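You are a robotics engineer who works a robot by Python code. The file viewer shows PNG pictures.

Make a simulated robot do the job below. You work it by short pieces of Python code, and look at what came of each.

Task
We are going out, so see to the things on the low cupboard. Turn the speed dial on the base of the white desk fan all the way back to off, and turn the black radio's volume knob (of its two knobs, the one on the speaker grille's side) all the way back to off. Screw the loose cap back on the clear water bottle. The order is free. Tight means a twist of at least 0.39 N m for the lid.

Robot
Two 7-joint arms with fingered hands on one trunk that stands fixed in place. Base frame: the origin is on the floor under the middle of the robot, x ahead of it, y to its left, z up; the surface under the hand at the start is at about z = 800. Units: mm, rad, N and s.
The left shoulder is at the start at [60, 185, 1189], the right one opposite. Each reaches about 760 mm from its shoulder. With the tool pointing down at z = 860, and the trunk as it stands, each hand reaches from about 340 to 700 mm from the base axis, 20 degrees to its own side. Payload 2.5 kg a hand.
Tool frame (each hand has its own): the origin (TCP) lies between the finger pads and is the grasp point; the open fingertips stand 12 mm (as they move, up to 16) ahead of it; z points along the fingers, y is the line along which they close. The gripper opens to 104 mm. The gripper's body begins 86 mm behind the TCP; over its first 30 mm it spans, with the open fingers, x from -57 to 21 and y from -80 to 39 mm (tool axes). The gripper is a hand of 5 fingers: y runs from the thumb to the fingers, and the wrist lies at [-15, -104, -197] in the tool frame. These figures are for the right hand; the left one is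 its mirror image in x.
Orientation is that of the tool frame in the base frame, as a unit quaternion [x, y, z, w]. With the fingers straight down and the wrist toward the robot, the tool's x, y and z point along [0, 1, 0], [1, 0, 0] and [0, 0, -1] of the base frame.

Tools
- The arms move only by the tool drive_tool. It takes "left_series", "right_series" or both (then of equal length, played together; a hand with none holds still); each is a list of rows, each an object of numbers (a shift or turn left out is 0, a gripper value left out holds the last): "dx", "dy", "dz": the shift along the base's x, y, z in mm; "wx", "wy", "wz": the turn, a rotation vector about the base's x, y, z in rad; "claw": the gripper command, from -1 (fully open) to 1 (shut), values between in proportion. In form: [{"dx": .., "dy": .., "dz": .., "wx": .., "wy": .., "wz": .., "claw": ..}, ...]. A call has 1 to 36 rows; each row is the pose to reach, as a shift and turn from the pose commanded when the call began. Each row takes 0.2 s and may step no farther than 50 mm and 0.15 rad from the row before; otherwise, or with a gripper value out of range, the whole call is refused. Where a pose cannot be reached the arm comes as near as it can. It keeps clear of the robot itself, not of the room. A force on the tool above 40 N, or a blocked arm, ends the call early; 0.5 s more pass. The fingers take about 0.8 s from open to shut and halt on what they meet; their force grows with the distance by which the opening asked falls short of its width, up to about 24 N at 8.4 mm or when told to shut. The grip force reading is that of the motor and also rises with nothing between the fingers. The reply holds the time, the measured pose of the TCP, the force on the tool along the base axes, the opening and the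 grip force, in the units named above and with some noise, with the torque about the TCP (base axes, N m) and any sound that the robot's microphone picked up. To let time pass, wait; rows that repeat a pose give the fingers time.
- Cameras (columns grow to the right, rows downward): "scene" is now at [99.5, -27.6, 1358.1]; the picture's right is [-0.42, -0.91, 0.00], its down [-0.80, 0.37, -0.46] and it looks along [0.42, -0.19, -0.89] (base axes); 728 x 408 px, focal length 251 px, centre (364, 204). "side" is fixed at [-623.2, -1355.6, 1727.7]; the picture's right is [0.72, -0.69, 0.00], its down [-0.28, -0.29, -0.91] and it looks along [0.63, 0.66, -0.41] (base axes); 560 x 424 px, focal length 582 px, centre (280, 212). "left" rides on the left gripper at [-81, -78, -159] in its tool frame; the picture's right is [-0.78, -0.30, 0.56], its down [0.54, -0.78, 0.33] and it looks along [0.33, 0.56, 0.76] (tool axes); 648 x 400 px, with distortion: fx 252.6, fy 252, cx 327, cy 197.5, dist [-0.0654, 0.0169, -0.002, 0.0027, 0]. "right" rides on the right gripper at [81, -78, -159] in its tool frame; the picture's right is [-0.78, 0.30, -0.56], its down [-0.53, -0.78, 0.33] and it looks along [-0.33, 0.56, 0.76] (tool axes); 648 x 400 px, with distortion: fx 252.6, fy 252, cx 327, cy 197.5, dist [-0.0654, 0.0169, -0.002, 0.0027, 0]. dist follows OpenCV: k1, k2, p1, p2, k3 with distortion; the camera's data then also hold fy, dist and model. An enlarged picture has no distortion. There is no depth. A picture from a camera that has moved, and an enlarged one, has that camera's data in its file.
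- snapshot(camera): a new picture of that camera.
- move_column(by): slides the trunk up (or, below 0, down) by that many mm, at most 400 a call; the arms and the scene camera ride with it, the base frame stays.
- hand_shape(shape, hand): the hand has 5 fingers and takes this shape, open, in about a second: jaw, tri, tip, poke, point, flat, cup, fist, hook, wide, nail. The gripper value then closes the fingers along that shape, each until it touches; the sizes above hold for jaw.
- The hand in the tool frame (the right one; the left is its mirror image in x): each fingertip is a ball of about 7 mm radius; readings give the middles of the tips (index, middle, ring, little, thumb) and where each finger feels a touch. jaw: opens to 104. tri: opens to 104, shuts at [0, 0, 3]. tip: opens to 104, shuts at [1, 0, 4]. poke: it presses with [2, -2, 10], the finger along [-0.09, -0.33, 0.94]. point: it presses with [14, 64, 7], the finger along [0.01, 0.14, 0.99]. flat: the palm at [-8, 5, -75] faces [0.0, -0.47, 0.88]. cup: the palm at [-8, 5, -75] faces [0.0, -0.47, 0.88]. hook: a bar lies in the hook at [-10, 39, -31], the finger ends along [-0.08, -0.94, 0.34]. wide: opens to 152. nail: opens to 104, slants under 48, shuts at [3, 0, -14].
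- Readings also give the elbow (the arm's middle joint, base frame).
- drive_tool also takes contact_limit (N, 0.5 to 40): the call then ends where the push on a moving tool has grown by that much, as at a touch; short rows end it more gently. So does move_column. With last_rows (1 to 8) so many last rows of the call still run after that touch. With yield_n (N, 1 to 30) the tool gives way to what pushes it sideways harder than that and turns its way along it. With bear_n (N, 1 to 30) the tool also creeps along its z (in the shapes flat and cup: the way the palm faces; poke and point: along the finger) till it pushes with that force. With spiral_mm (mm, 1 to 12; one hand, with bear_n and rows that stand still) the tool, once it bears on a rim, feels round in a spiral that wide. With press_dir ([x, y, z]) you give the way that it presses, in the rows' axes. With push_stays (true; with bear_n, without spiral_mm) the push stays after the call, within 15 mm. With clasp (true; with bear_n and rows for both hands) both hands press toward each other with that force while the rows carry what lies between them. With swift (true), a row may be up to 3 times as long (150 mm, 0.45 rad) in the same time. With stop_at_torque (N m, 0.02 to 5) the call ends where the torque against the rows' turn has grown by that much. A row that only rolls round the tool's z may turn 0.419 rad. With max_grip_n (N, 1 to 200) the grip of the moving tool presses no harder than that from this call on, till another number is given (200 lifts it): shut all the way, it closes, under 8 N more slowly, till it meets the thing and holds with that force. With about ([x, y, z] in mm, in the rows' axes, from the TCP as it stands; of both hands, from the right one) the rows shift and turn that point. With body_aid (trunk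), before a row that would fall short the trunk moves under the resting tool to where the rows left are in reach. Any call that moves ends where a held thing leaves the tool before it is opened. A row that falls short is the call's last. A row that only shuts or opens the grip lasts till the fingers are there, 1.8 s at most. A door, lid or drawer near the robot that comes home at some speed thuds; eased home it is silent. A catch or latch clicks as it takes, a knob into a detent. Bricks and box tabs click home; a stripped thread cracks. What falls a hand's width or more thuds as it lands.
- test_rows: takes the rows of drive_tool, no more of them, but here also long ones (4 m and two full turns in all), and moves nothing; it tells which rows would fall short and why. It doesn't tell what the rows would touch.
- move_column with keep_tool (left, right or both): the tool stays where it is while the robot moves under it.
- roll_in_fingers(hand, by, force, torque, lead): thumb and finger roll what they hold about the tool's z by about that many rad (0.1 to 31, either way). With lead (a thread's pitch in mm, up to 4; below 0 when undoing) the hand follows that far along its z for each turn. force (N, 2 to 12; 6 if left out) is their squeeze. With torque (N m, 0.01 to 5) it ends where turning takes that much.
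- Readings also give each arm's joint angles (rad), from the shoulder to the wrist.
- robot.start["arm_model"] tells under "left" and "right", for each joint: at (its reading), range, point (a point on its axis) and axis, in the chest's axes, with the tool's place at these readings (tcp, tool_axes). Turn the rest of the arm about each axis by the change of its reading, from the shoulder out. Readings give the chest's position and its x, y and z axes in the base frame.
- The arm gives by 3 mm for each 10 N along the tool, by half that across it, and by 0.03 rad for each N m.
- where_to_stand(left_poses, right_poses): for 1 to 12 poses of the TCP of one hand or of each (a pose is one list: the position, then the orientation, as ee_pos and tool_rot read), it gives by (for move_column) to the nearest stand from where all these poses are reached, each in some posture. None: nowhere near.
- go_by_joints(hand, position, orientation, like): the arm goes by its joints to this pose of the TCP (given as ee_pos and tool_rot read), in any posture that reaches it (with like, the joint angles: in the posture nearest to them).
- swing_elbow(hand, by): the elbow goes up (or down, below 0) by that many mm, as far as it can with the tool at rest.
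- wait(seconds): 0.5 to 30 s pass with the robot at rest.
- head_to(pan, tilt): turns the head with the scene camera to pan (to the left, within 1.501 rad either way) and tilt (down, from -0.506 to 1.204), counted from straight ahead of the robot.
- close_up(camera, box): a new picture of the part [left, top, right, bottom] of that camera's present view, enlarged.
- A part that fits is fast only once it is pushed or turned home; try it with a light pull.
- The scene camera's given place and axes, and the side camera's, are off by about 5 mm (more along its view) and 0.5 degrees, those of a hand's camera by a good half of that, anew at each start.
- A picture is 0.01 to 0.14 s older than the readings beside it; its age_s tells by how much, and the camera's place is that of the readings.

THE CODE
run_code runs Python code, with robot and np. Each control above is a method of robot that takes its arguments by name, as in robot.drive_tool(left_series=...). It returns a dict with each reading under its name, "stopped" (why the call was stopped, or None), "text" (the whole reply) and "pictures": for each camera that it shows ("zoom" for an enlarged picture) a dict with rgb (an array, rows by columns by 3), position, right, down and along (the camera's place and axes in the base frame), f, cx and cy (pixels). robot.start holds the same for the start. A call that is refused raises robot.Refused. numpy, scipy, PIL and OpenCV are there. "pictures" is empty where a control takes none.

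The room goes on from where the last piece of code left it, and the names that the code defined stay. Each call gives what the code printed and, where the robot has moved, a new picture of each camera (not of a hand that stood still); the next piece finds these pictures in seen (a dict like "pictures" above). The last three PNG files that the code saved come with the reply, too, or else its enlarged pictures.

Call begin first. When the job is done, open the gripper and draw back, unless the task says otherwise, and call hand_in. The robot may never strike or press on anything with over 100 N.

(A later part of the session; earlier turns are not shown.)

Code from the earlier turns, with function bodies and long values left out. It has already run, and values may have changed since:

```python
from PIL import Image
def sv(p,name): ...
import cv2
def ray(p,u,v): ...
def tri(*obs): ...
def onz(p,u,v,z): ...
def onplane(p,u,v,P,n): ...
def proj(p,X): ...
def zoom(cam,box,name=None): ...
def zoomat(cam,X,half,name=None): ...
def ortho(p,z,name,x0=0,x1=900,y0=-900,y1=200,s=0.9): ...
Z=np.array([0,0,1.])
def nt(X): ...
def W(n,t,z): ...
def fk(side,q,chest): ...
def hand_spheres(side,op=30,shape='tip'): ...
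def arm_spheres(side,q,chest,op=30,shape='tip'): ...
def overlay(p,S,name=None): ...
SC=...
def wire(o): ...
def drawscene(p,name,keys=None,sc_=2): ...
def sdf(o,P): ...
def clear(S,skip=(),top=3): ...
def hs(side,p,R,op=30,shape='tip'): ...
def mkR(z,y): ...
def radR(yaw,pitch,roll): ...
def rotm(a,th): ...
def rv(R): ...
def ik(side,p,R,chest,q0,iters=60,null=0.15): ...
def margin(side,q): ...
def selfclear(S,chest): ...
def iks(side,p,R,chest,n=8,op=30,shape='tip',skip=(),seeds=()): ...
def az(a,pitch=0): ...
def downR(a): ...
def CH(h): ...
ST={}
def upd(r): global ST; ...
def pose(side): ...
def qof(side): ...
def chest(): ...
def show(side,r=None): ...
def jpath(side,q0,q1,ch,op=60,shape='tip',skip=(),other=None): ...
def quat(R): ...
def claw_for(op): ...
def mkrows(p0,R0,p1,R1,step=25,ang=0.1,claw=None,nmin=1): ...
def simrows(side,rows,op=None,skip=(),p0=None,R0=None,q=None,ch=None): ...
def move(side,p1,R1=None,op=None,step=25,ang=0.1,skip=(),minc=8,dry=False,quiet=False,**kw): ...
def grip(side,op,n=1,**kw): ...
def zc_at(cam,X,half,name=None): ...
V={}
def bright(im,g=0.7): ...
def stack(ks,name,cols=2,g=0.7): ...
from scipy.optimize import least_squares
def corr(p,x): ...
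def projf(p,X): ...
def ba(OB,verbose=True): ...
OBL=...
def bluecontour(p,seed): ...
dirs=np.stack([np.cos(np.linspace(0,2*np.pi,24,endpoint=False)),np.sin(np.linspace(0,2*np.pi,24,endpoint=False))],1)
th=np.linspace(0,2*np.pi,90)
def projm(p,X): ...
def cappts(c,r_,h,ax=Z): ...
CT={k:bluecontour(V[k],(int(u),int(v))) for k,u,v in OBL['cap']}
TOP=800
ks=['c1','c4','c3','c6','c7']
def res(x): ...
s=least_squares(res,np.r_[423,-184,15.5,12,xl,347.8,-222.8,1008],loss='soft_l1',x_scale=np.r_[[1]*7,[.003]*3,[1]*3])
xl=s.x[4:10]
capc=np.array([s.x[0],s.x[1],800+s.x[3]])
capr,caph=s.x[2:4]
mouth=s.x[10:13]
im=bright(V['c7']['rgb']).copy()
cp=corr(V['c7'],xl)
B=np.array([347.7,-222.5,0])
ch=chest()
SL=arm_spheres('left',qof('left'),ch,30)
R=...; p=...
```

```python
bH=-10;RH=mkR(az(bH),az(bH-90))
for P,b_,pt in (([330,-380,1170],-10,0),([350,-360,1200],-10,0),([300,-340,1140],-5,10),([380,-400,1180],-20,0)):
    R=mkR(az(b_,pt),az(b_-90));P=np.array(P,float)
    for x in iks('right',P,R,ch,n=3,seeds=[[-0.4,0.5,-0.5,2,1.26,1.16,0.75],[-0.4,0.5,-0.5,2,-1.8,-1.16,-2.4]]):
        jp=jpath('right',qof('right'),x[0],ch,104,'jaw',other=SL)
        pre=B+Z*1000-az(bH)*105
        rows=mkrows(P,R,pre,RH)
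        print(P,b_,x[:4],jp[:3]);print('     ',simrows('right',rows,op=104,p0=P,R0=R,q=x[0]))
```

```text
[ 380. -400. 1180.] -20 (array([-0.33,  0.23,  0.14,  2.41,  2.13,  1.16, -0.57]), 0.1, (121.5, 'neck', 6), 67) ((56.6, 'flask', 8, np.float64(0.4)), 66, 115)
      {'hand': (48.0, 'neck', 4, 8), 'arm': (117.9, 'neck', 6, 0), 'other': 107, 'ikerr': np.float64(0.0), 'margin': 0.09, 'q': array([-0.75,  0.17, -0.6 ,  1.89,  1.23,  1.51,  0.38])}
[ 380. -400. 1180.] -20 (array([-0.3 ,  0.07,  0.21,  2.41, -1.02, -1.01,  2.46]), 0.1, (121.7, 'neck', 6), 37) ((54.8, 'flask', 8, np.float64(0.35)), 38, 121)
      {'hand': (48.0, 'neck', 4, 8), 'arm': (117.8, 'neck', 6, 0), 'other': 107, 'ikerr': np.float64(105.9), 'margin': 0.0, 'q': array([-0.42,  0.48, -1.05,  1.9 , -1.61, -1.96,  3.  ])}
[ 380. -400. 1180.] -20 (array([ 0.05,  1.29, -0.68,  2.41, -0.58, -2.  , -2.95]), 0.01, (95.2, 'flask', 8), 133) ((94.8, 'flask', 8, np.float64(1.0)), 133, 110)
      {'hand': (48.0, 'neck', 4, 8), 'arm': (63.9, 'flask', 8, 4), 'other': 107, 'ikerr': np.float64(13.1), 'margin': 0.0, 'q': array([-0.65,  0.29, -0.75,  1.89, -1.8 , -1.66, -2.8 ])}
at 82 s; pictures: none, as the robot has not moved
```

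```python
upd(robot.move_column(by=200));upd(robot.hand_shape(shape='jaw',hand='right'));show('left');show('right')
ch=chest();SL=arm_spheres('left',qof('left'),ch,30)
pre=B+Z*(915+200)-az(bH)*105
s=iks('right',pre,RH,ch,n=0,seeds=[[-0.6,0.2,-0.55,1.45,1.22,1.44,0.78]]);print(s)
jp=jpath('right',qof('right'),s[0][0],ch,104,'jaw',other=SL);print(jp)
print(clear(hs('right',pre-200*Z,RH,104,'jaw')))
if jp[0][0]>60 and jp[2]>60:
    try:
        upd(robot.go_by_joints(hand='right',position=pre.tolist(),orientation=quat(RH),like=s[0][0].tolist()));show('right')
    except robot.Refused as e: print('refused',e)
```

```text
left t 88.1 stop None pos [ 399.7 -129.9 1319.1] ntz [ 374.5  190.8 1319.1] z [-0.002 -0.002 -1.   ] y [ 0.209 -0.978  0.002] 
  F [-0.3, 0.3, -1.4] M [0.0, 0.02, -0.01] w 26.3 gf 6.7 q [1.477, 0.227, -1.429, 1.628, 1.466, -1.047, 0.035] elb [328.9, 225.2, 1484.7] h 318.9 {'left_touch': [[-0.1, 14.0, 4.1], None, None, None, [0.6, -16.3, 1.7]]}
right t 88.1 stop None pos [ 299.4 -436.7 1500.6] ntz [ 520.5  -97.1 1500.6] z [ 0.  0. -1.] y [1. 0. 0.] 
  F [-0.1, -0.5, -0.9] M [-0.03, -0.01, -0.02] w 98.8 gf 0.0 q [0.038, 1.363, 1.03, 1.827, 1.501, -2.011, 0.086] elb [73.0, -452.8, 1469.9] h 318.9 {'left_touch': [[-0.1, 14.0, 4.1], None, None, None, [0.6, -16.3, 1.7]]}
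[(array([-0.59,  0.08, -0.55,  1.44,  1.24,  1.53,  0.66]), 0.48, (270.8, 'neck', 6), 15, array([ -77., -196., 1274.]))]
((74.8, 'neck', 4, np.float64(0.85)), 14, 164, array([[ 299., -437., 1502.],
       [ 430., -417., 1396.],
       [ 490., -393., 1275.],
       [ 469., -353., 1163.],
       [ 379., -287., 1101.],
       [ 245., -205., 1114.]]))
[(26.6, 'pot', 4), (66.2, 'top', 4), (77.4, 'bottle', 4)]
right t 93.3 stop None pos [ 243.2 -204.3 1114.2] ntz [ 316.4   27.5 1114.2] z [ 0.985 -0.173  0.002] y [-0.173 -0.985  0.001] 
  F [-0.2, -0.9, 0.2] M [0.0, -0.02, 0.02] w 103.8 gf 0.0 q [-0.548, 0.148, -0.653, 1.443, 1.325, 1.613, 0.634] elb [-66.0, -214.9, 1269.2] h 319.1 {'left_touch': [[-1.1, 14.1, 3.6], None, None, None, [-0.2, -16.0, 2.2]]}
at 93 s; pictures: scene, right, left, side
```

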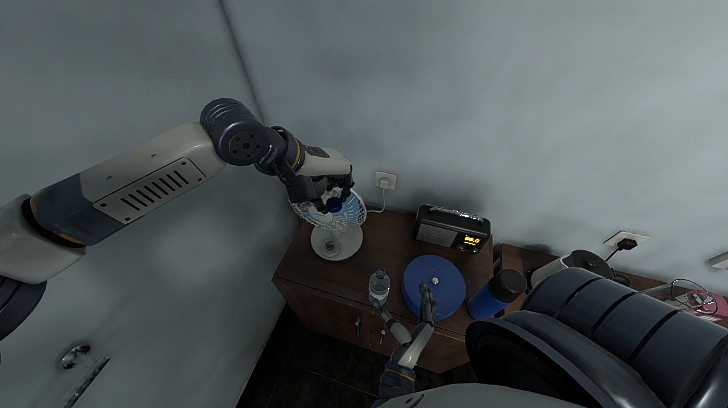

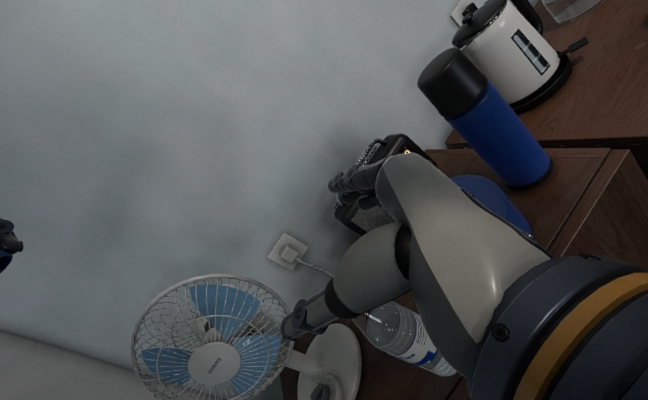

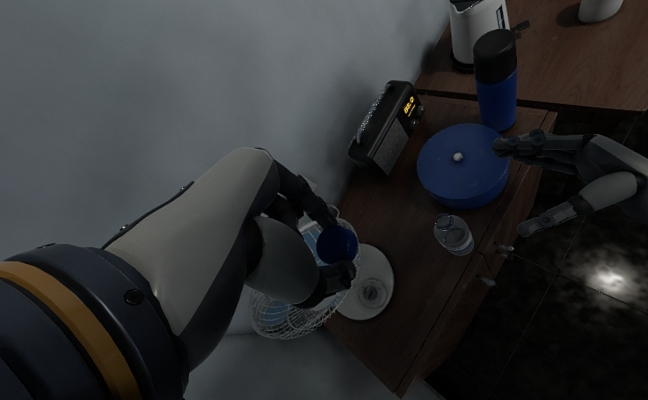

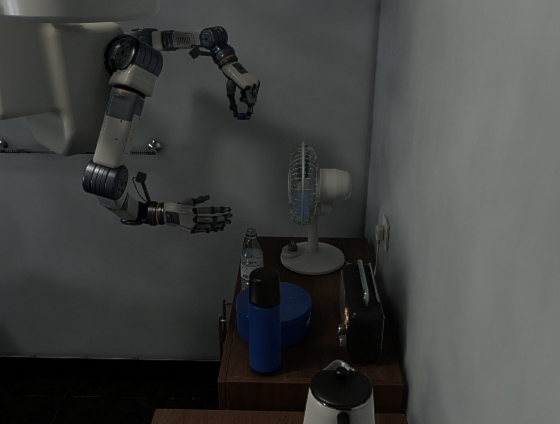

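```python
upd(robot.move_column(by=-120));
upd(robot.move_column(by=-85,contact_limit=5));show('left');show('right')
V['s1']=zc_at('side',B+Z*900,70);V['s2']=zc_at('scene',B+Z*900-az(bH)*40,70);V['r1']=zc_at('right',B+Z*950,100)
stack(['s1','s2','r1'],'a.png')
print(clear(arm_spheres('right',qof('right'),chest(),104,'jaw')))
```

```text
left t 103.2 stop None pos [ 399.3 -130.5 1114.4] ntz [ 374.6  190.1 1114.4] z [-0.002 -0.002 -1.   ] y [ 0.209 -0.978  0.002] 
  F [0.5, -0.7, 0.3] M [-0.02, 0.0, -0.01] w 26.1 gf 7.2 q [1.484, 0.227, -1.438, 1.628, 1.471, -1.04, 0.035] elb [327.2, 227.2, 1281.2] h 114.6 {'left_touch': [[-0.8, 14.7, 4.7], None, None, None, [-0.1, -16.1, 1.7]]}
right t 103.2 stop None pos [ 244.6 -204.7  910.4] ntz [317.7  28.2 910.4] z [ 0.985 -0.17   0.002] y [-0.17  -0.985  0.004] 
  F [0.5, 0.2, -0.5] M [-0.03, 0.03, 0.01] w 103.8 gf 0.0 q [-0.546, 0.147, -0.649, 1.44, 1.323, 1.609, 0.635] elb [-64.5, -211.3, 1067.7] h 114.6 {'left_touch': [[-0.8, 14.7, 4.7], None, None, None, [-0.1, -16.1, 1.7]]}
[(24.6, 'pot', 4), (62.6, 'top', 4), (77.1, 'bottle', 4)]
at 104 s; pictures: scene, right, left, side, a.png
```

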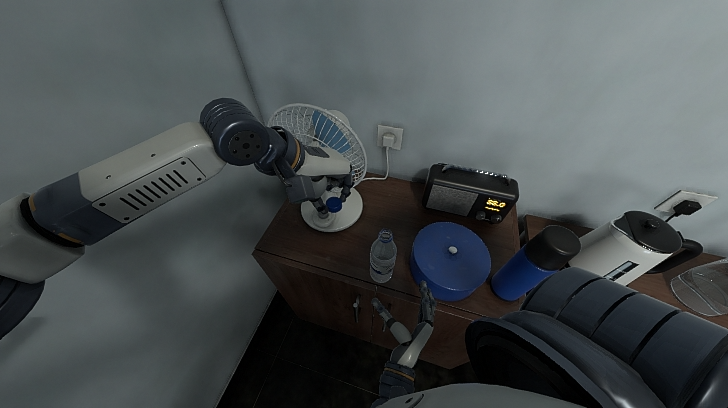

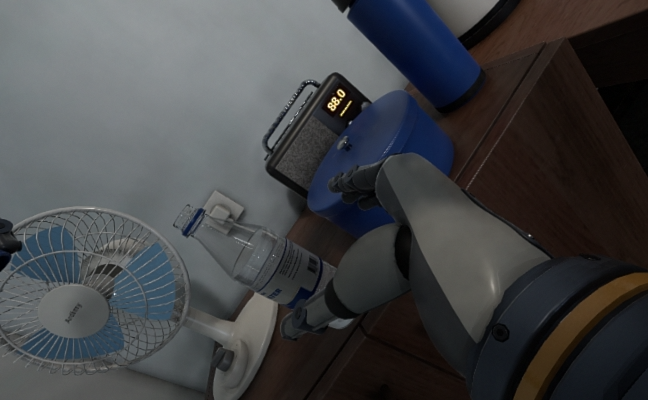

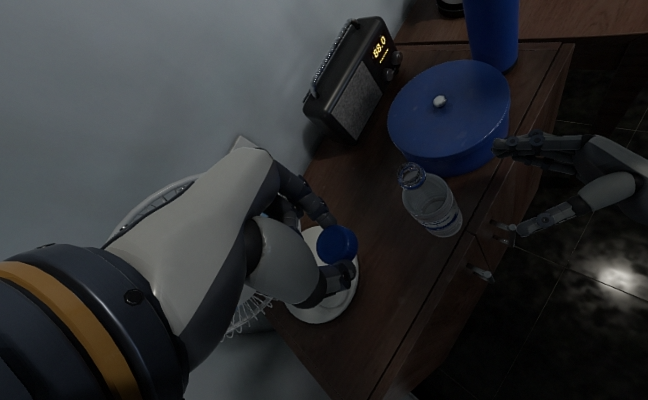

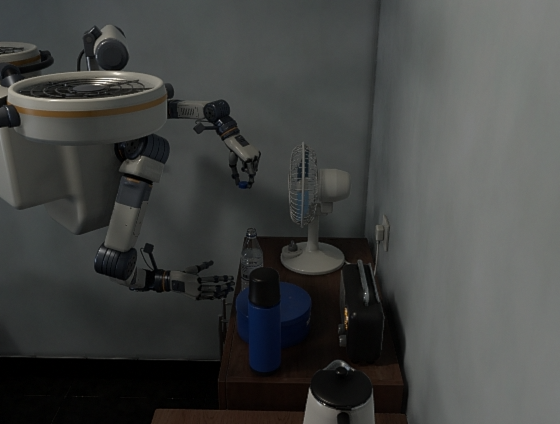

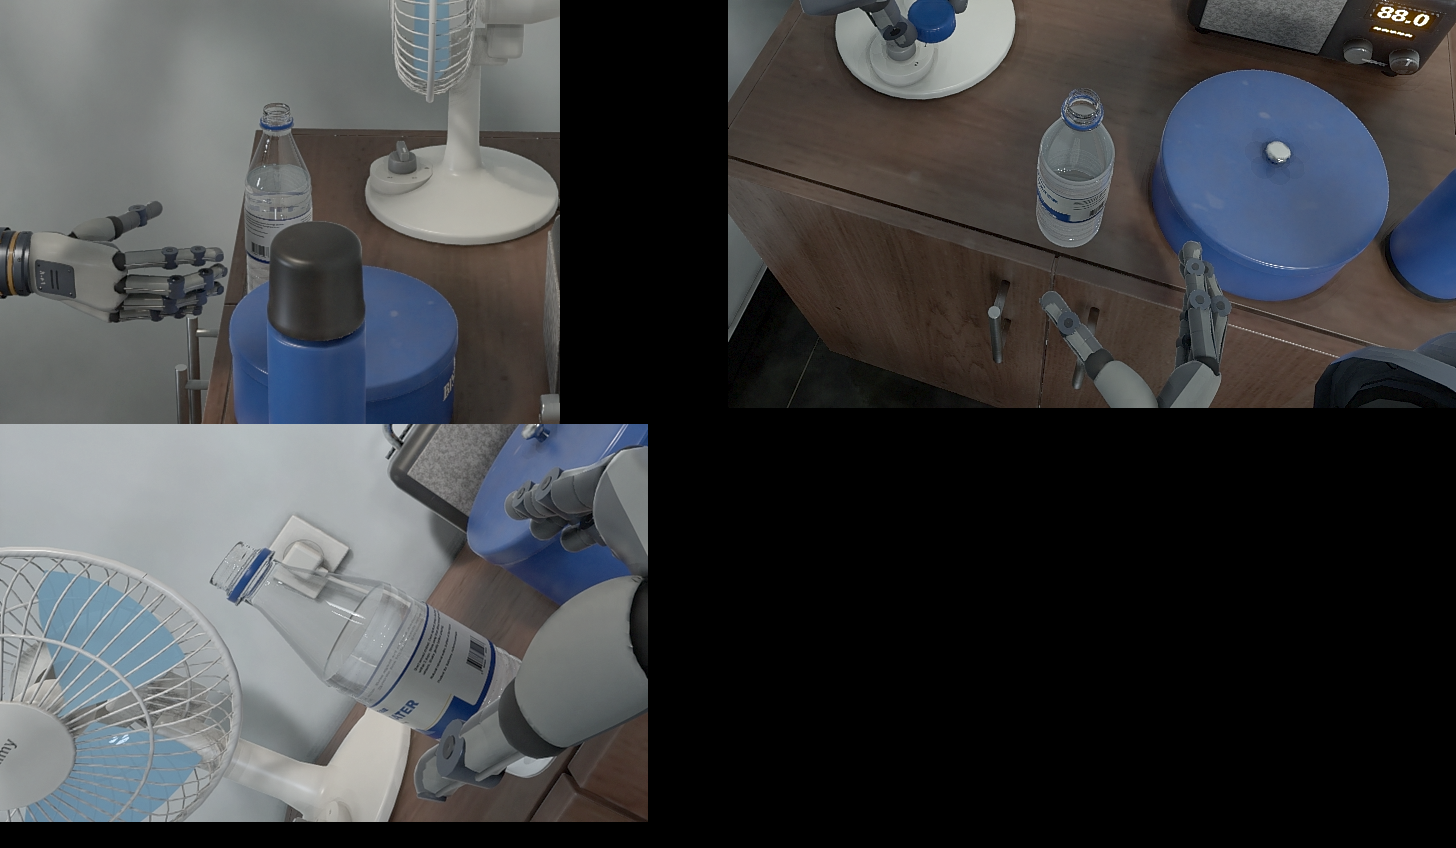

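```python
G=B+Z*906+az(bH)*0
move('right',G-az(bH)*50,RH,op=92,step=12,skip=('bottle',))
move('right',G,RH,step=6,skip=('bottle',),contact_limit=2.5)
V['s2']=zc_at('scene',B+Z*920,50);V['r2']=zc_at('right',B+Z*950,130);V['l2']=zc_at('left',B+Z*940,60);V['rm0']=zc_at('right',B+Z*1003,40)
stack(['s2','r2','l2','rm0'],'a.png')
```

```text
sim {'hand': (16.0, 'pot', 4, 4), 'arm': (173.8, 'top', 6, 4), 'other': 210, 'ikerr': np.float64(0.0), 'margin': 0.43, 'q': array([-0.44,  0.1 , -0.55,  1.4 ,  1.33,  1.48,  0.59])}
right t 107.3 stop None pos [ 299.  -214.1  905.2] ntz [362.8  60.  905.2] z [ 0.985 -0.175 -0.003] y [-0.175 -0.985 -0.005] 
  F [0.0, -0.1, 0.5] M [0.02, 0.0, -0.03] w 92.3 gf 0.0 q [-0.426, 0.131, -0.593, 1.412, 1.379, 1.508, 0.581] elb [-36.3, -209.3, 1052.5] h 114.6 {'left_touch': [[-1.0, 14.4, 3.7], None, None, None, [-0.8, -16.7, 1.7]]}
  sim {'hand': (15.5, 'pot', 4, 0), 'arm': (135.8, 'top', 6, 8), 'other': 195, 'ikerr': np.float64(0.0), 'margin': 0.49, 'q': array([-0.31,  0.09, -0.51,  1.35,  1.38,  1.41,  0.55])}
right t 110.0 stop None pos [ 348.2 -219.4  907.3] ntz [401.4  91.1 907.3] z [ 0.985 -0.173  0.002] y [-0.173 -0.985  0.001] 
  F [0.0, -0.1, 0.8] M [0.0, 0.01, -0.01] w 92.3 gf 0.2 q [-0.305, 0.112, -0.548, 1.354, 1.412, 1.436, 0.539] elb [-5.1, -205.8, 1039.3] h 114.6 {'left_touch': [[-0.4, 14.4, 3.9], None, None, None, [0.5, -15.6, 1.5]]}
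at 111 s; pictures: scene, right, side, a.png
```

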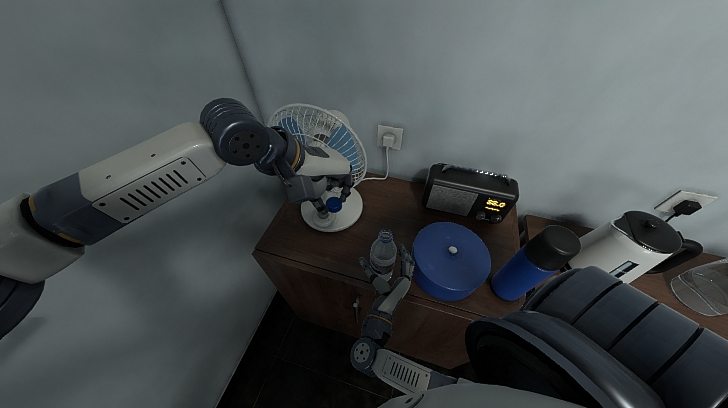

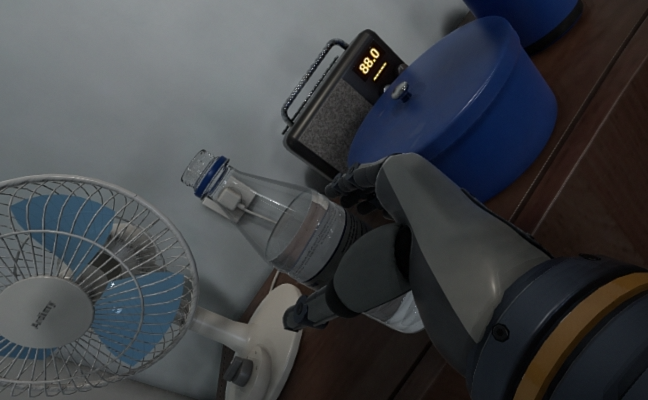

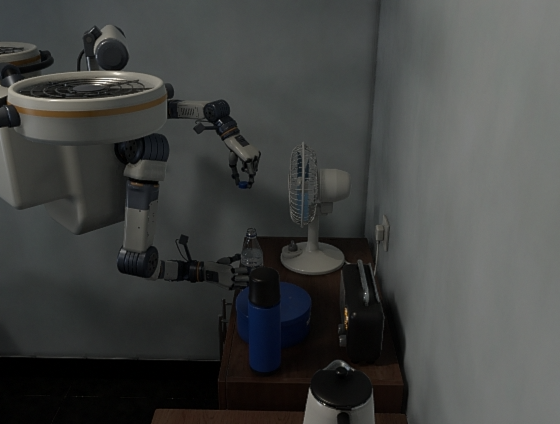

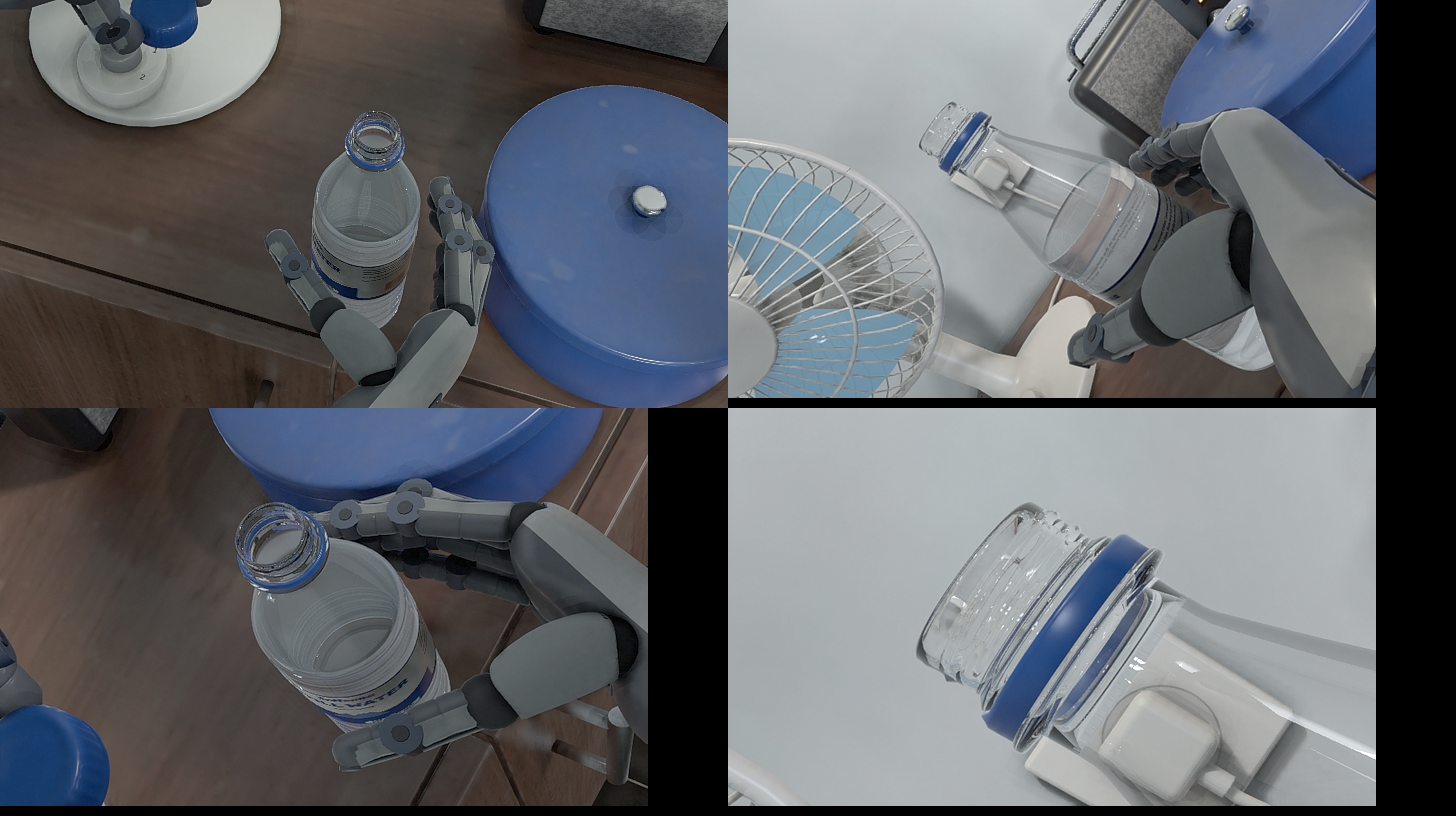

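```python
move('right',G+az(bH)*3,RH,step=2,skip=('bottle',),contact_limit=2.5)
for op in (78,70):
    grip('right',op,max_grip_n=6);show('right')
upd(robot.drive_tool(right_series=[{'claw':1.0}]*2,max_grip_n=6));show('right');print(ST['right_fingertips'])
V['s2']=zc_at('scene',B+Z*920,50);V['r2']=zc_at('right',B+Z*950,130);V['l3']=zc_at('left',B+Z*940,60);V['rm1']=zc_at('right',B+Z*1003,40)
stack(['s2','r2','l3','rm1'],'a.png')
```

```text
sim {'hand': (17.5, 'pot', 3, 2), 'arm': (133.6, 'top', 6, 2), 'other': 194, 'ikerr': np.float64(0.0), 'margin': 0.5, 'q': array([-0.3 ,  0.1 , -0.53,  1.34,  1.4 ,  1.42,  0.54])}
right t 113.8 stop None pos [ 348.7 -225.4  904.9] ntz [406.   87.2 904.9] z [ 0.985 -0.173  0.002] y [-0.173 -0.985  0.001] 
  F [0.3, 0.6, 0.3] M [-0.01, -0.01, 0.03] w 92.3 gf 0.0 q [-0.297, 0.129, -0.559, 1.353, 1.435, 1.442, 0.541] elb [-1.5, -208.0, 1039.6] h 114.1 {'left_touch': [[-0.9, 15.6, 4.3], None, None, None, [0.1, -15.5, 1.6]]}
right t 115.4 stop None pos [ 348.8 -225.4  904.9] ntz [406.   87.3 904.9] z [ 0.985 -0.173  0.002] y [-0.173 -0.985  0.001] 
  F [0.08, 0.03, -0.12] M [0.0, 0.0, -0.03] w 75.9 gf 0.0 q [-0.297, 0.129, -0.559, 1.353, 1.433, 1.442, 0.541] elb [-1.5, -208.0, 1039.6] h 114.1 {'left_touch': [[-0.7, 15.0, 3.3], None, None, None, [0.6, -15.8, 1.4]]}
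right t 116.3 stop None pos [ 348.8 -225.4  904.9] ntz [406.   87.3 904.9] z [ 0.985 -0.173  0.002] y [-0.173 -0.985  0.001] 
  F [-0.02, -0.35, 0.04] M [0.01, 0.02, 0.0] w 70.3 gf 0.1 q [-0.297, 0.129, -0.559, 1.353, 1.433, 1.442, 0.541] elb [-1.5, -208.0, 1039.6] h 114.1 {'left_touch': [[-1.0, 15.0, 4.0], None, None, None, [0.1, -15.9, 2.6]]}
right t 118.2 stop None pos [ 349.  -225.3  904.8] ntz [406.1  87.5 904.8] z [ 0.985 -0.173  0.002] y [-0.173 -0.985  0.001] 
  F [0.07, -0.22, 0.42] M [-0.07, 0.03, 0.03] w 55.2 gf 5.9 q [-0.295, 0.129, -0.559, 1.351, 1.433, 1.442, 0.539] elb [-1.5, -208.0, 1039.6] h 114.1 {'left_touch': [[-2.2, 15.0, 3.6], None, None, None, [-0.6, -15.5, 1.7]], 'right_touch': [[5.9, 25.8, 3.1], [-11.7, 26.2, 2.8], [-26.9, 27.1, -1.0], [-42.6, 25.8, -8.6], [0.0, -34.8, 0.0]]}
[[5.9, 30.5, 3.7], [-11.6, 32.0, 4.2], [-27.1, 32.9, -0.3], [-43.0, 31.0, -12.3], [0.0, -40.3, 3.8]]
at 119 s; pictures: scene, right, side, a.png
```

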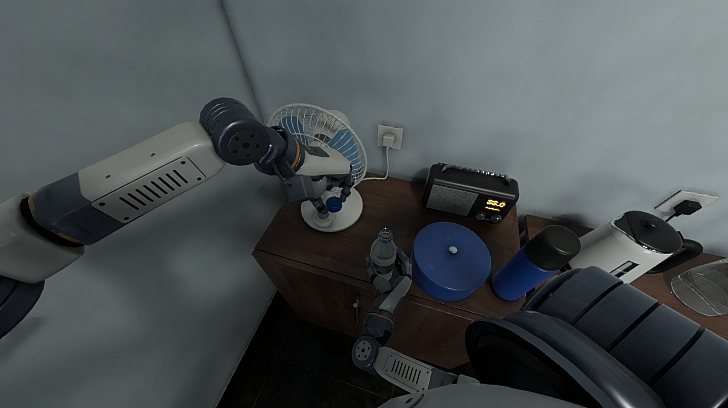

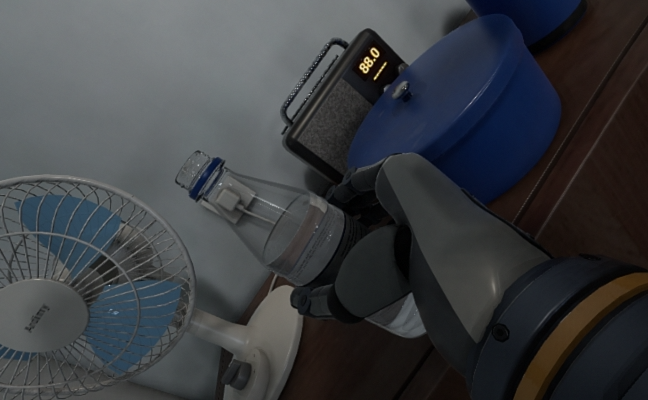

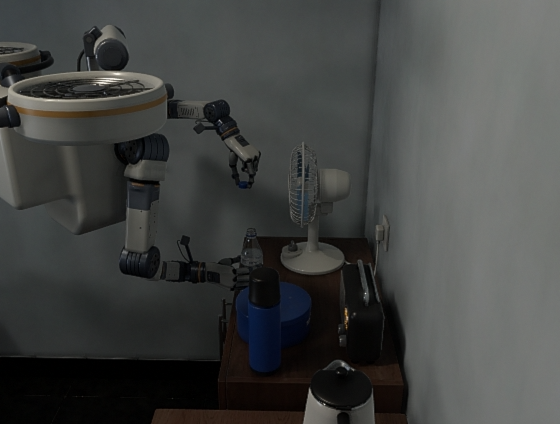

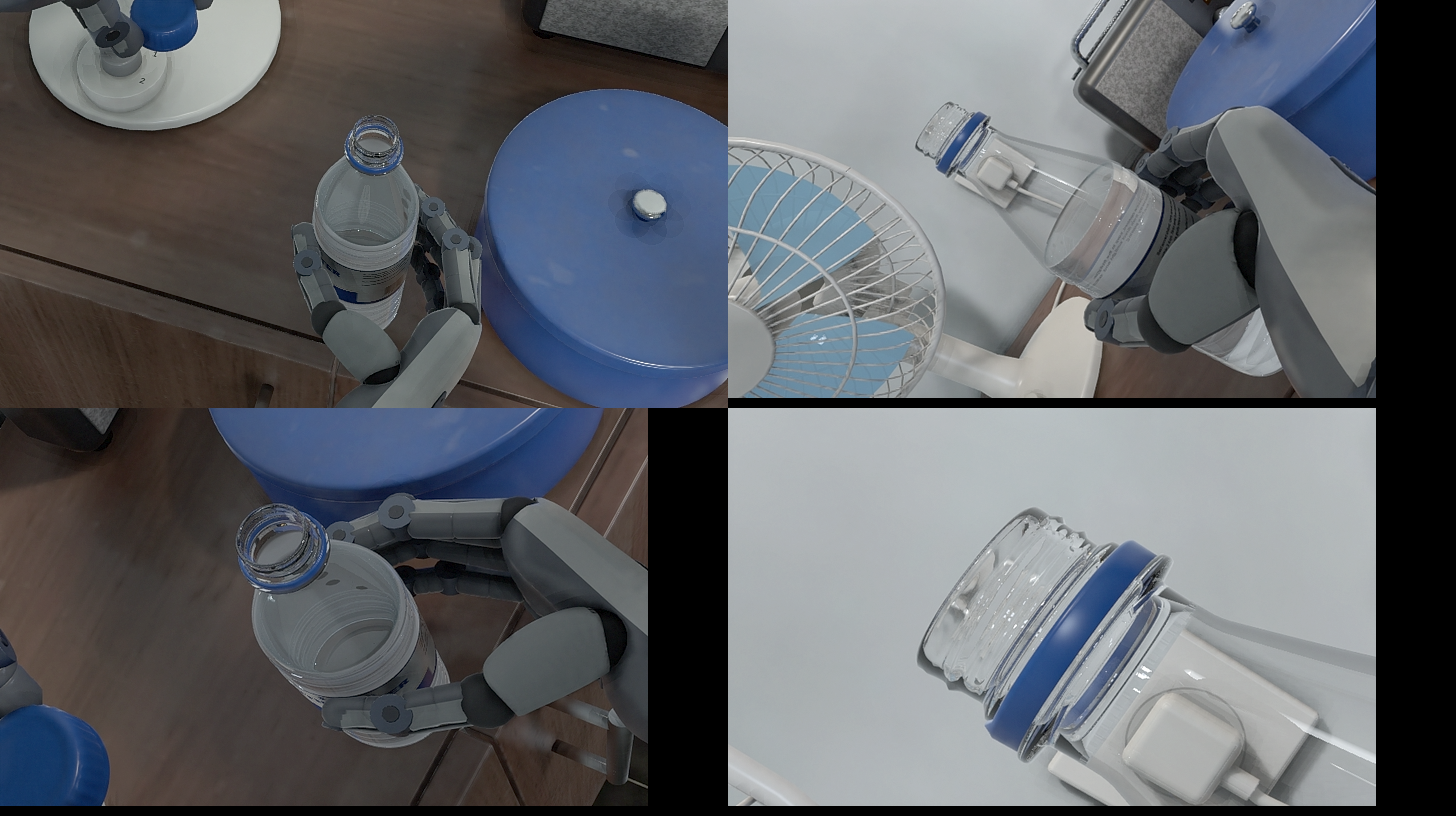

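```python
upd(robot.drive_tool(right_series=[{'claw':1.0}]*3,max_grip_n=15));show('right');print(ST['right_fingertips'])
V['l4']=zc_at('left',B+Z*940,60)
move('left',B+Z*1075,downR(-75),skip=('neck',))
move('left',B+Z*1040,downR(-75),step=8,skip=('neck',))
upd(robot.wait(seconds=0.5));show('left')
V['l5']=zc_at('left',B+Z*1018,45);V['rm2']=zc_at('right',B+Z*1018,50);V['s3']=zc_at('side',B+Z*1015,36)
stack(['l4','l5','rm2','s3'],'a.png')
```

```text
right t 121.7 stop None pos [ 348.8 -225.5  904.8] ntz [406.1  87.2 904.8] z [ 0.985 -0.173  0.002] y [-0.173 -0.985  0.004] 
  F [0.49, -0.1, 0.07] M [-0.07, 0.02, 0.04] w 52.3 gf 14.6 q [-0.295, 0.129, -0.559, 1.351, 1.433, 1.442, 0.541] elb [-1.5, -208.0, 1039.6] h 114.1 {'left_touch': [[-2.2, 15.1, 3.9], None, None, None, [0.7, -15.5, 2.4]], 'right_touch': [[5.8, 26.4, 2.6], [-11.0, 25.8, 3.2], [-26.4, 27.0, -0.9], [-42.4, 26.0, -9.9], [0.6, -33.5, -0.7]]}
[[5.9, 30.5, 3.7], [-10.1, 31.1, 3.7], [-27.0, 31.7, 0.0], [-42.2, 31.4, -11.3], [0.7, -38.3, 3.2]]
  sim {'hand': (74.6, 'cage', 3, 0), 'arm': (177.2, 'cage', 6, 4), 'other': 124, 'ikerr': np.float64(0.0), 'margin': 0.32, 'q': array([ 1.42, -0.08, -1.54,  1.53,  1.21, -1.  ,  0.35])}
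left t 123.6 stop None pos [ 346.9 -221.3 1075.2] ntz [ 401.8   88.8 1075.2] z [ 0.002 -0.004 -1.   ] y [ 0.254 -0.967  0.004] 
  F [0.0, -0.2, -0.5] M [-0.02, 0.02, 0.02] w 26.1 gf 7.0 q [1.428, -0.077, -1.539, 1.538, 1.213, -0.991, 0.354] elb [323.8, 141.9, 1263.5] h 114.1 {'left_touch': [[-0.7, 14.8, 3.7], None, None, None, [0.1, -16.5, 1.6]], 'right_touch': [[5.8, 26.2, 3.1], [-11.0, 26.0, 3.1], [-26.4, 27.2, -0.8], [-43.0, 26.3, -11.6], [-0.3, -34.4, -0.6]]}
  sim {'hand': (78.5, 'bottle', 4, 4), 'arm': (161.3, 'cage', 6, 4), 'other': 110, 'ikerr': np.float64(0.0), 'margin': 0.32, 'q': array([ 1.33, -0.08, -1.56,  1.51,  1.13, -0.96,  0.34])}
left t 125.1 stop None pos [ 347.6 -223.7 1041.1] ntz [ 404.    87.6 1041.1] z [-0.004  0.003 -1.   ] y [ 0.262 -0.965 -0.004] 
  F [0.5, 0.9, -0.6] M [0.02, 0.04, 0.01] w 26.1 gf 7.2 q [1.358, -0.087, -1.588, 1.497, 1.155, -0.942, 0.354] elb [321.2, 139.2, 1244.5] h 114.1 {'left_touch': [[-1.5, 14.4, 3.8], None, None, None, [0.1, -15.8, 2.2]], 'right_touch': [[5.9, 25.7, 2.8], [-10.6, 26.4, 3.3], [-27.4, 27.2, -0.8], [-42.8, 26.3, -10.7], [0.1, -34.2, -0.9]]}
left t 125.6 stop None pos [ 347.6 -223.7 1041.3] ntz [ 404.    87.6 1041.3] z [-0.002  0.002 -1.   ] y [ 0.262 -0.965 -0.002] 
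  F [-0.03, -0.06, -0.21] M [-0.01, 0.0, -0.03] w 26.1 gf 7.0 q [1.358, -0.087, -1.588, 1.497, 1.154, -0.942, 0.354] elb [321.2, 139.2, 1244.5] h 114.1 {'left_touch': [[-1.2, 14.9, 4.7], None, None, None, [0.2, -15.5, 2.4]], 'right_touch': [[5.7, 25.9, 3.2], [-10.5, 26.4, 2.6], [-27.4, 26.4, -1.9], [-43.0, 25.9, -10.7], [-0.8, -34.4, -1.0]]}
at 126 s; pictures: scene, right, left, side, a.png
```

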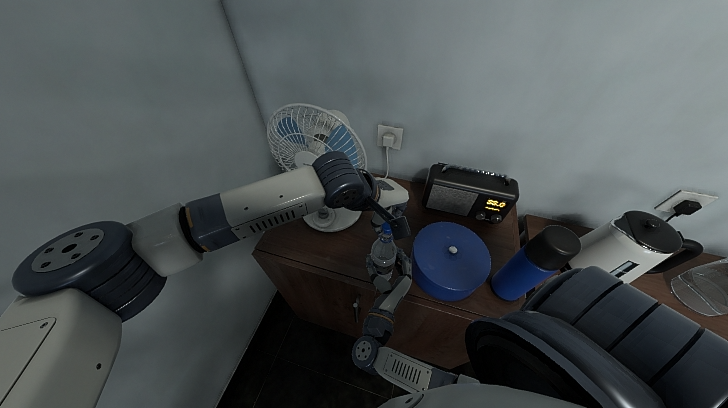

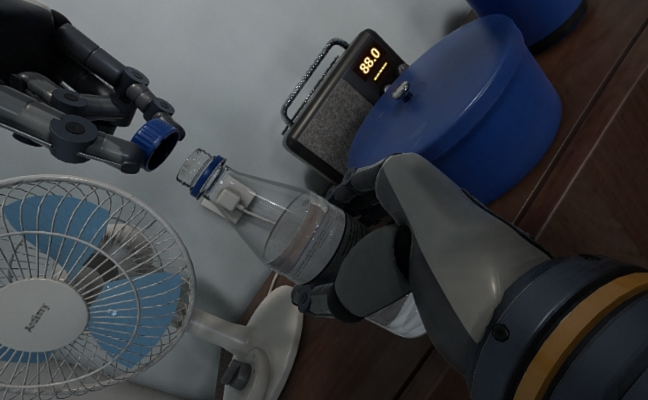

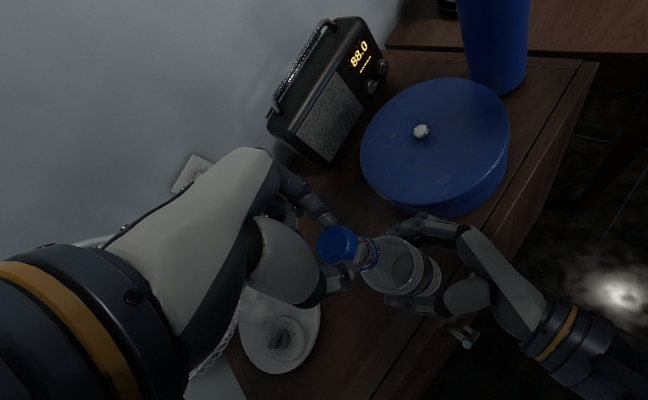

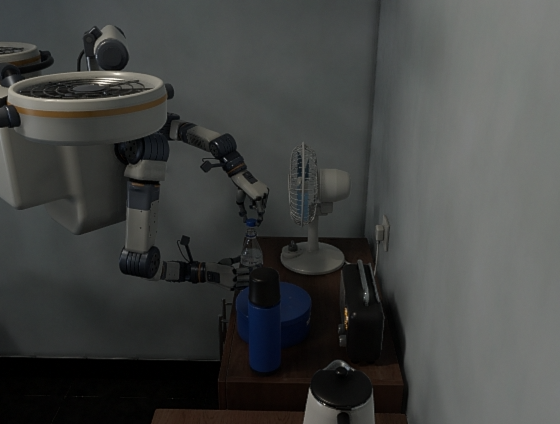

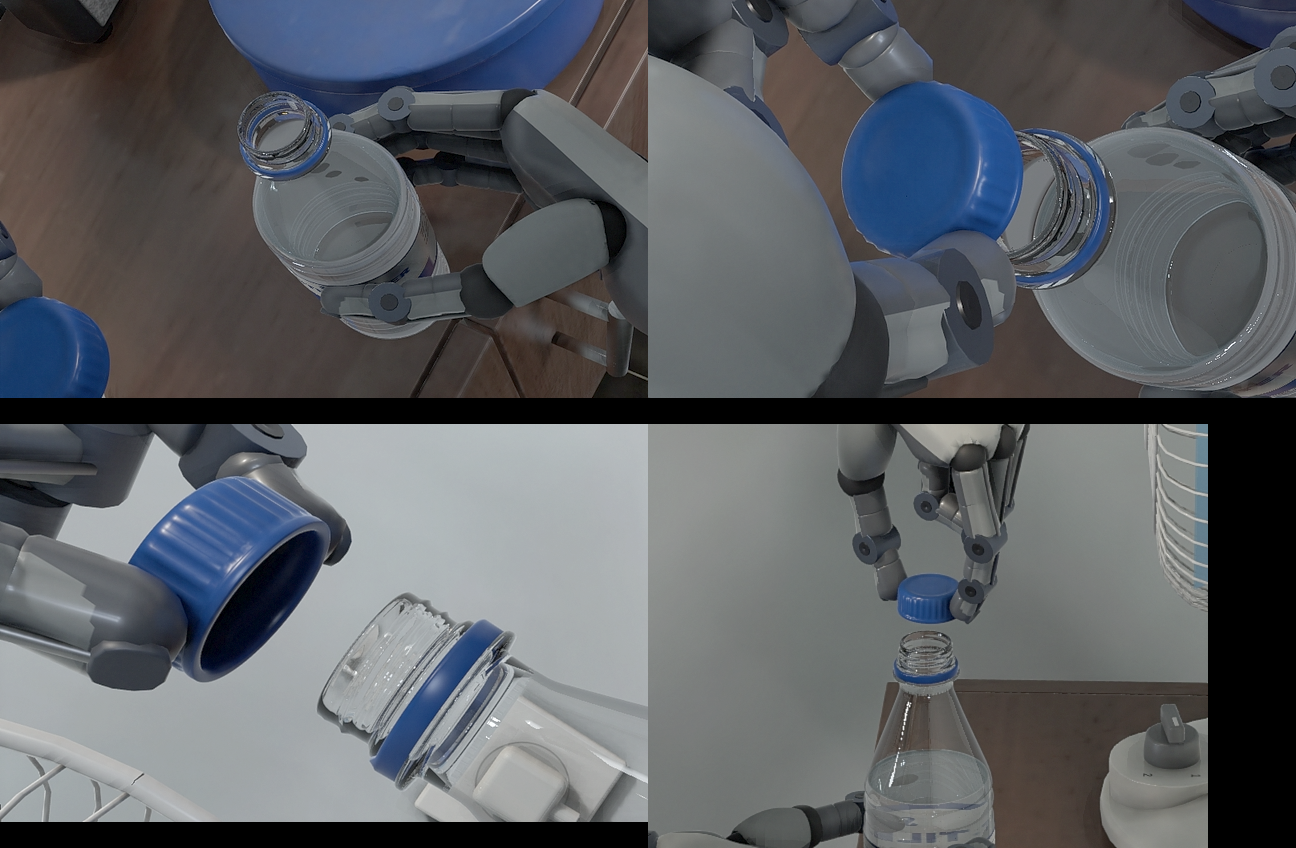

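```python
def circ_overlay(p,items,name=None,s=2):
    im=cv2.resize(bright(p['rgb']),None,fx=s,fy=s,interpolation=cv2.INTER_CUBIC)
    for P in items:
        for u,v in projm(p,P):
            if 0<=u*s<im.shape[1] and 0<=v*s<im.shape[0]: cv2.circle(im,(int(u*s),int(v*s)),1,(255,40,40),-1)
    if name: Image.fromarray(im).save(name)
    return im
def ring(c,r_,ax=Z):
    ax=np.array(ax,float);e1=np.cross(ax,[0.3,0.5,0.8]);e1/=np.linalg.norm(e1);e2=np.cross(ax,e1)
    return c+r_*(np.cos(th)[:,None]*e1+np.sin(th)[:,None]*e2)
cb=tri((V['rm2'],259.5,177.5),(V['s3'],280,186));mm=tri((V['rm2'],365.5,230),(V['s3'],277.5,216))
print(cb,mm,cb[0]-mm[0],nt(cb[0]-mm[0]))
p,R=pose('left');print('tcp',p)
cl=corr(V['l5'],xl)
capT=np.array([-0.3,-0.8,-0.5]);ct=p+R@capT
circ_overlay(cl,[cappts(ct,capr,caph),ring(mouth,13),ring(mouth-17*Z,16.3)],'a.png')
circ_overlay(V['rm2'],[cappts(cb[0]+caph*Z,capr,caph),ring(mm[0],13),ring(mm[0]-17*Z,16.3)],'b.png')
```

```text
(array([ 348.5, -220.1, 1027.6]), [1.0, 1.0]) (array([ 346.5, -220.3, 1011.7]), [0.4, 0.4]) [ 2.   0.2 15.9] [ 1.3  1.6 15.9]
tcp [ 347.6 -223.7 1041.3]
at 126 s; pictures: a.png, b.png
```

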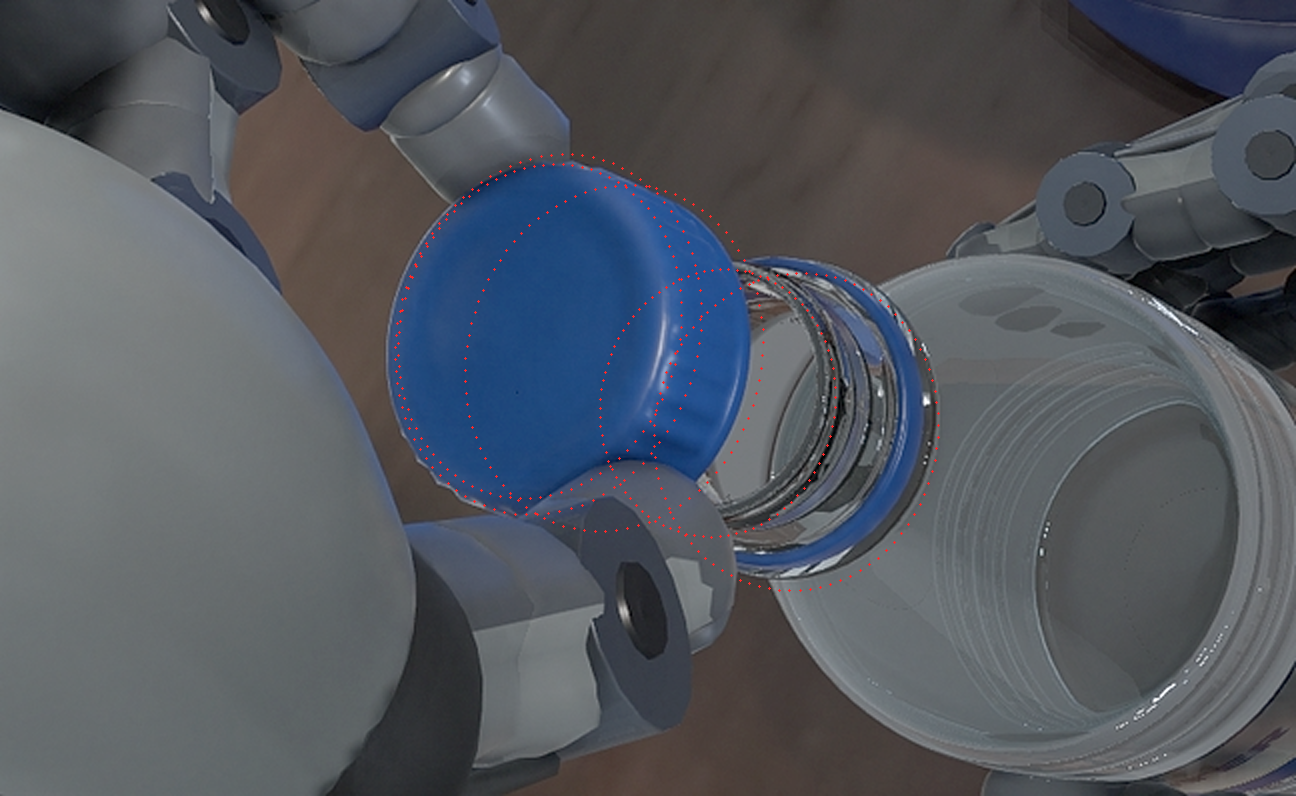

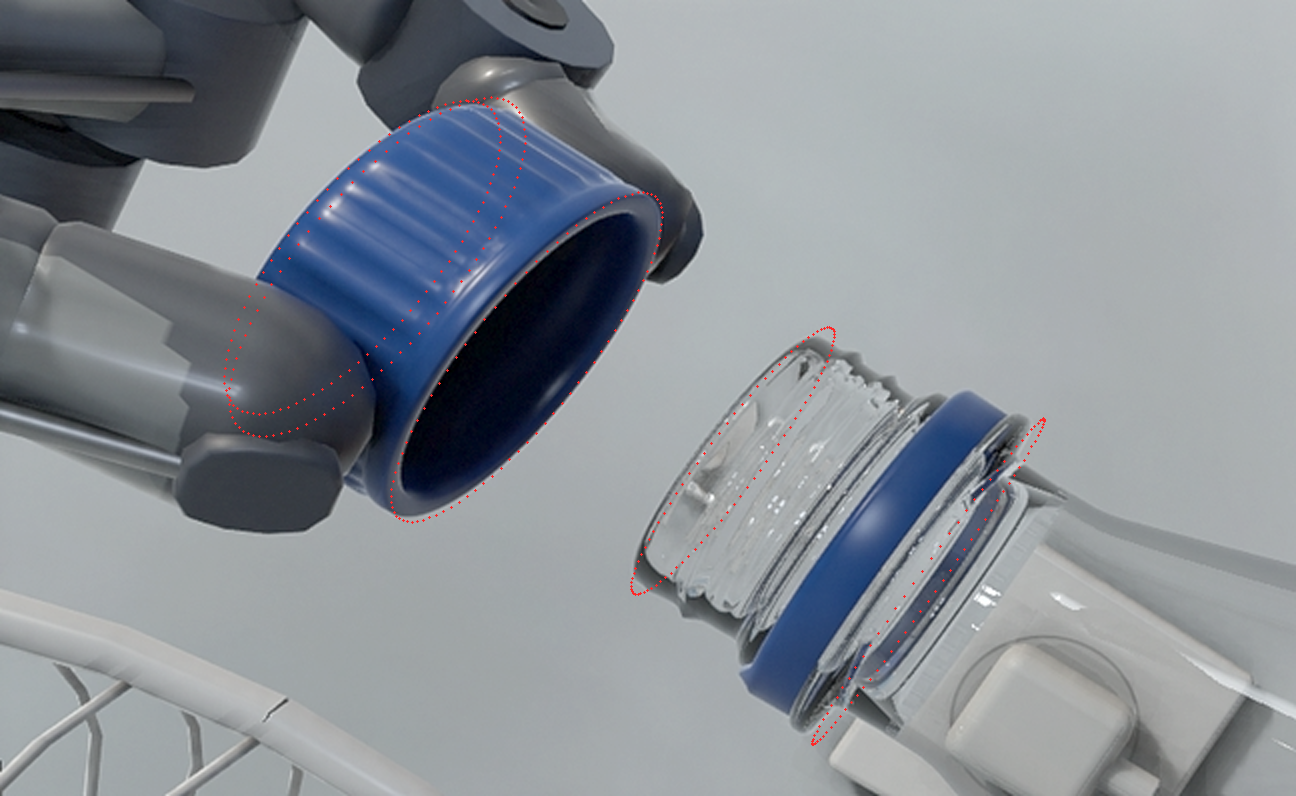

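```python
def nudge(side,d,w=(0,0,0),n=3,hold=2,**kw):
    rows=[dict(zip(('dx','dy','dz','wx','wy','wz'),[float(x) for x in np.r_[d,w]*min(1,(i+1)/n)])) for i in range(n+hold)]
    upd(robot.drive_tool(**{side+'_series':rows},**kw));show(side);return ST
nudge('left',[-1.8,0.5,-12])
V['l5']=zc_at('left',B+Z*1012,40);V['rm3']=zc_at('right',B+Z*1012,40);V['s3']=zc_at('side',B+Z*1012,24);V['h3']=zc_at('scene',B+Z*1012,24)
stack(['l5','rm3','s3','h3'],'a.png')
```

```text
left t 129.8 stop None pos [ 347.1 -222.5 1028.3] ntz [ 402.8   88.1 1028.3] z [-0.002  0.002 -1.   ] y [ 0.262 -0.965 -0.002] 
  F [0.2, -0.07, -0.18] M [0.02, 0.01, -0.01] w 27.9 gf 7.2 q [1.344, -0.087, -1.623, 1.491, 1.136, -0.908, 0.365] elb [321.3, 140.7, 1238.6] h 113.2 {'left_touch': [[-0.7, 15.2, 3.2], None, None, None, [0.9, -15.9, 2.5]], 'right_touch': [[7.2, 26.1, 1.9], [-11.0, 26.2, 3.0], [-27.2, 25.7, -1.1], [-42.6, 26.3, -10.6], [-0.2, -33.9, -1.3]]}
at 131 s; pictures: scene, left, side, a.png
```

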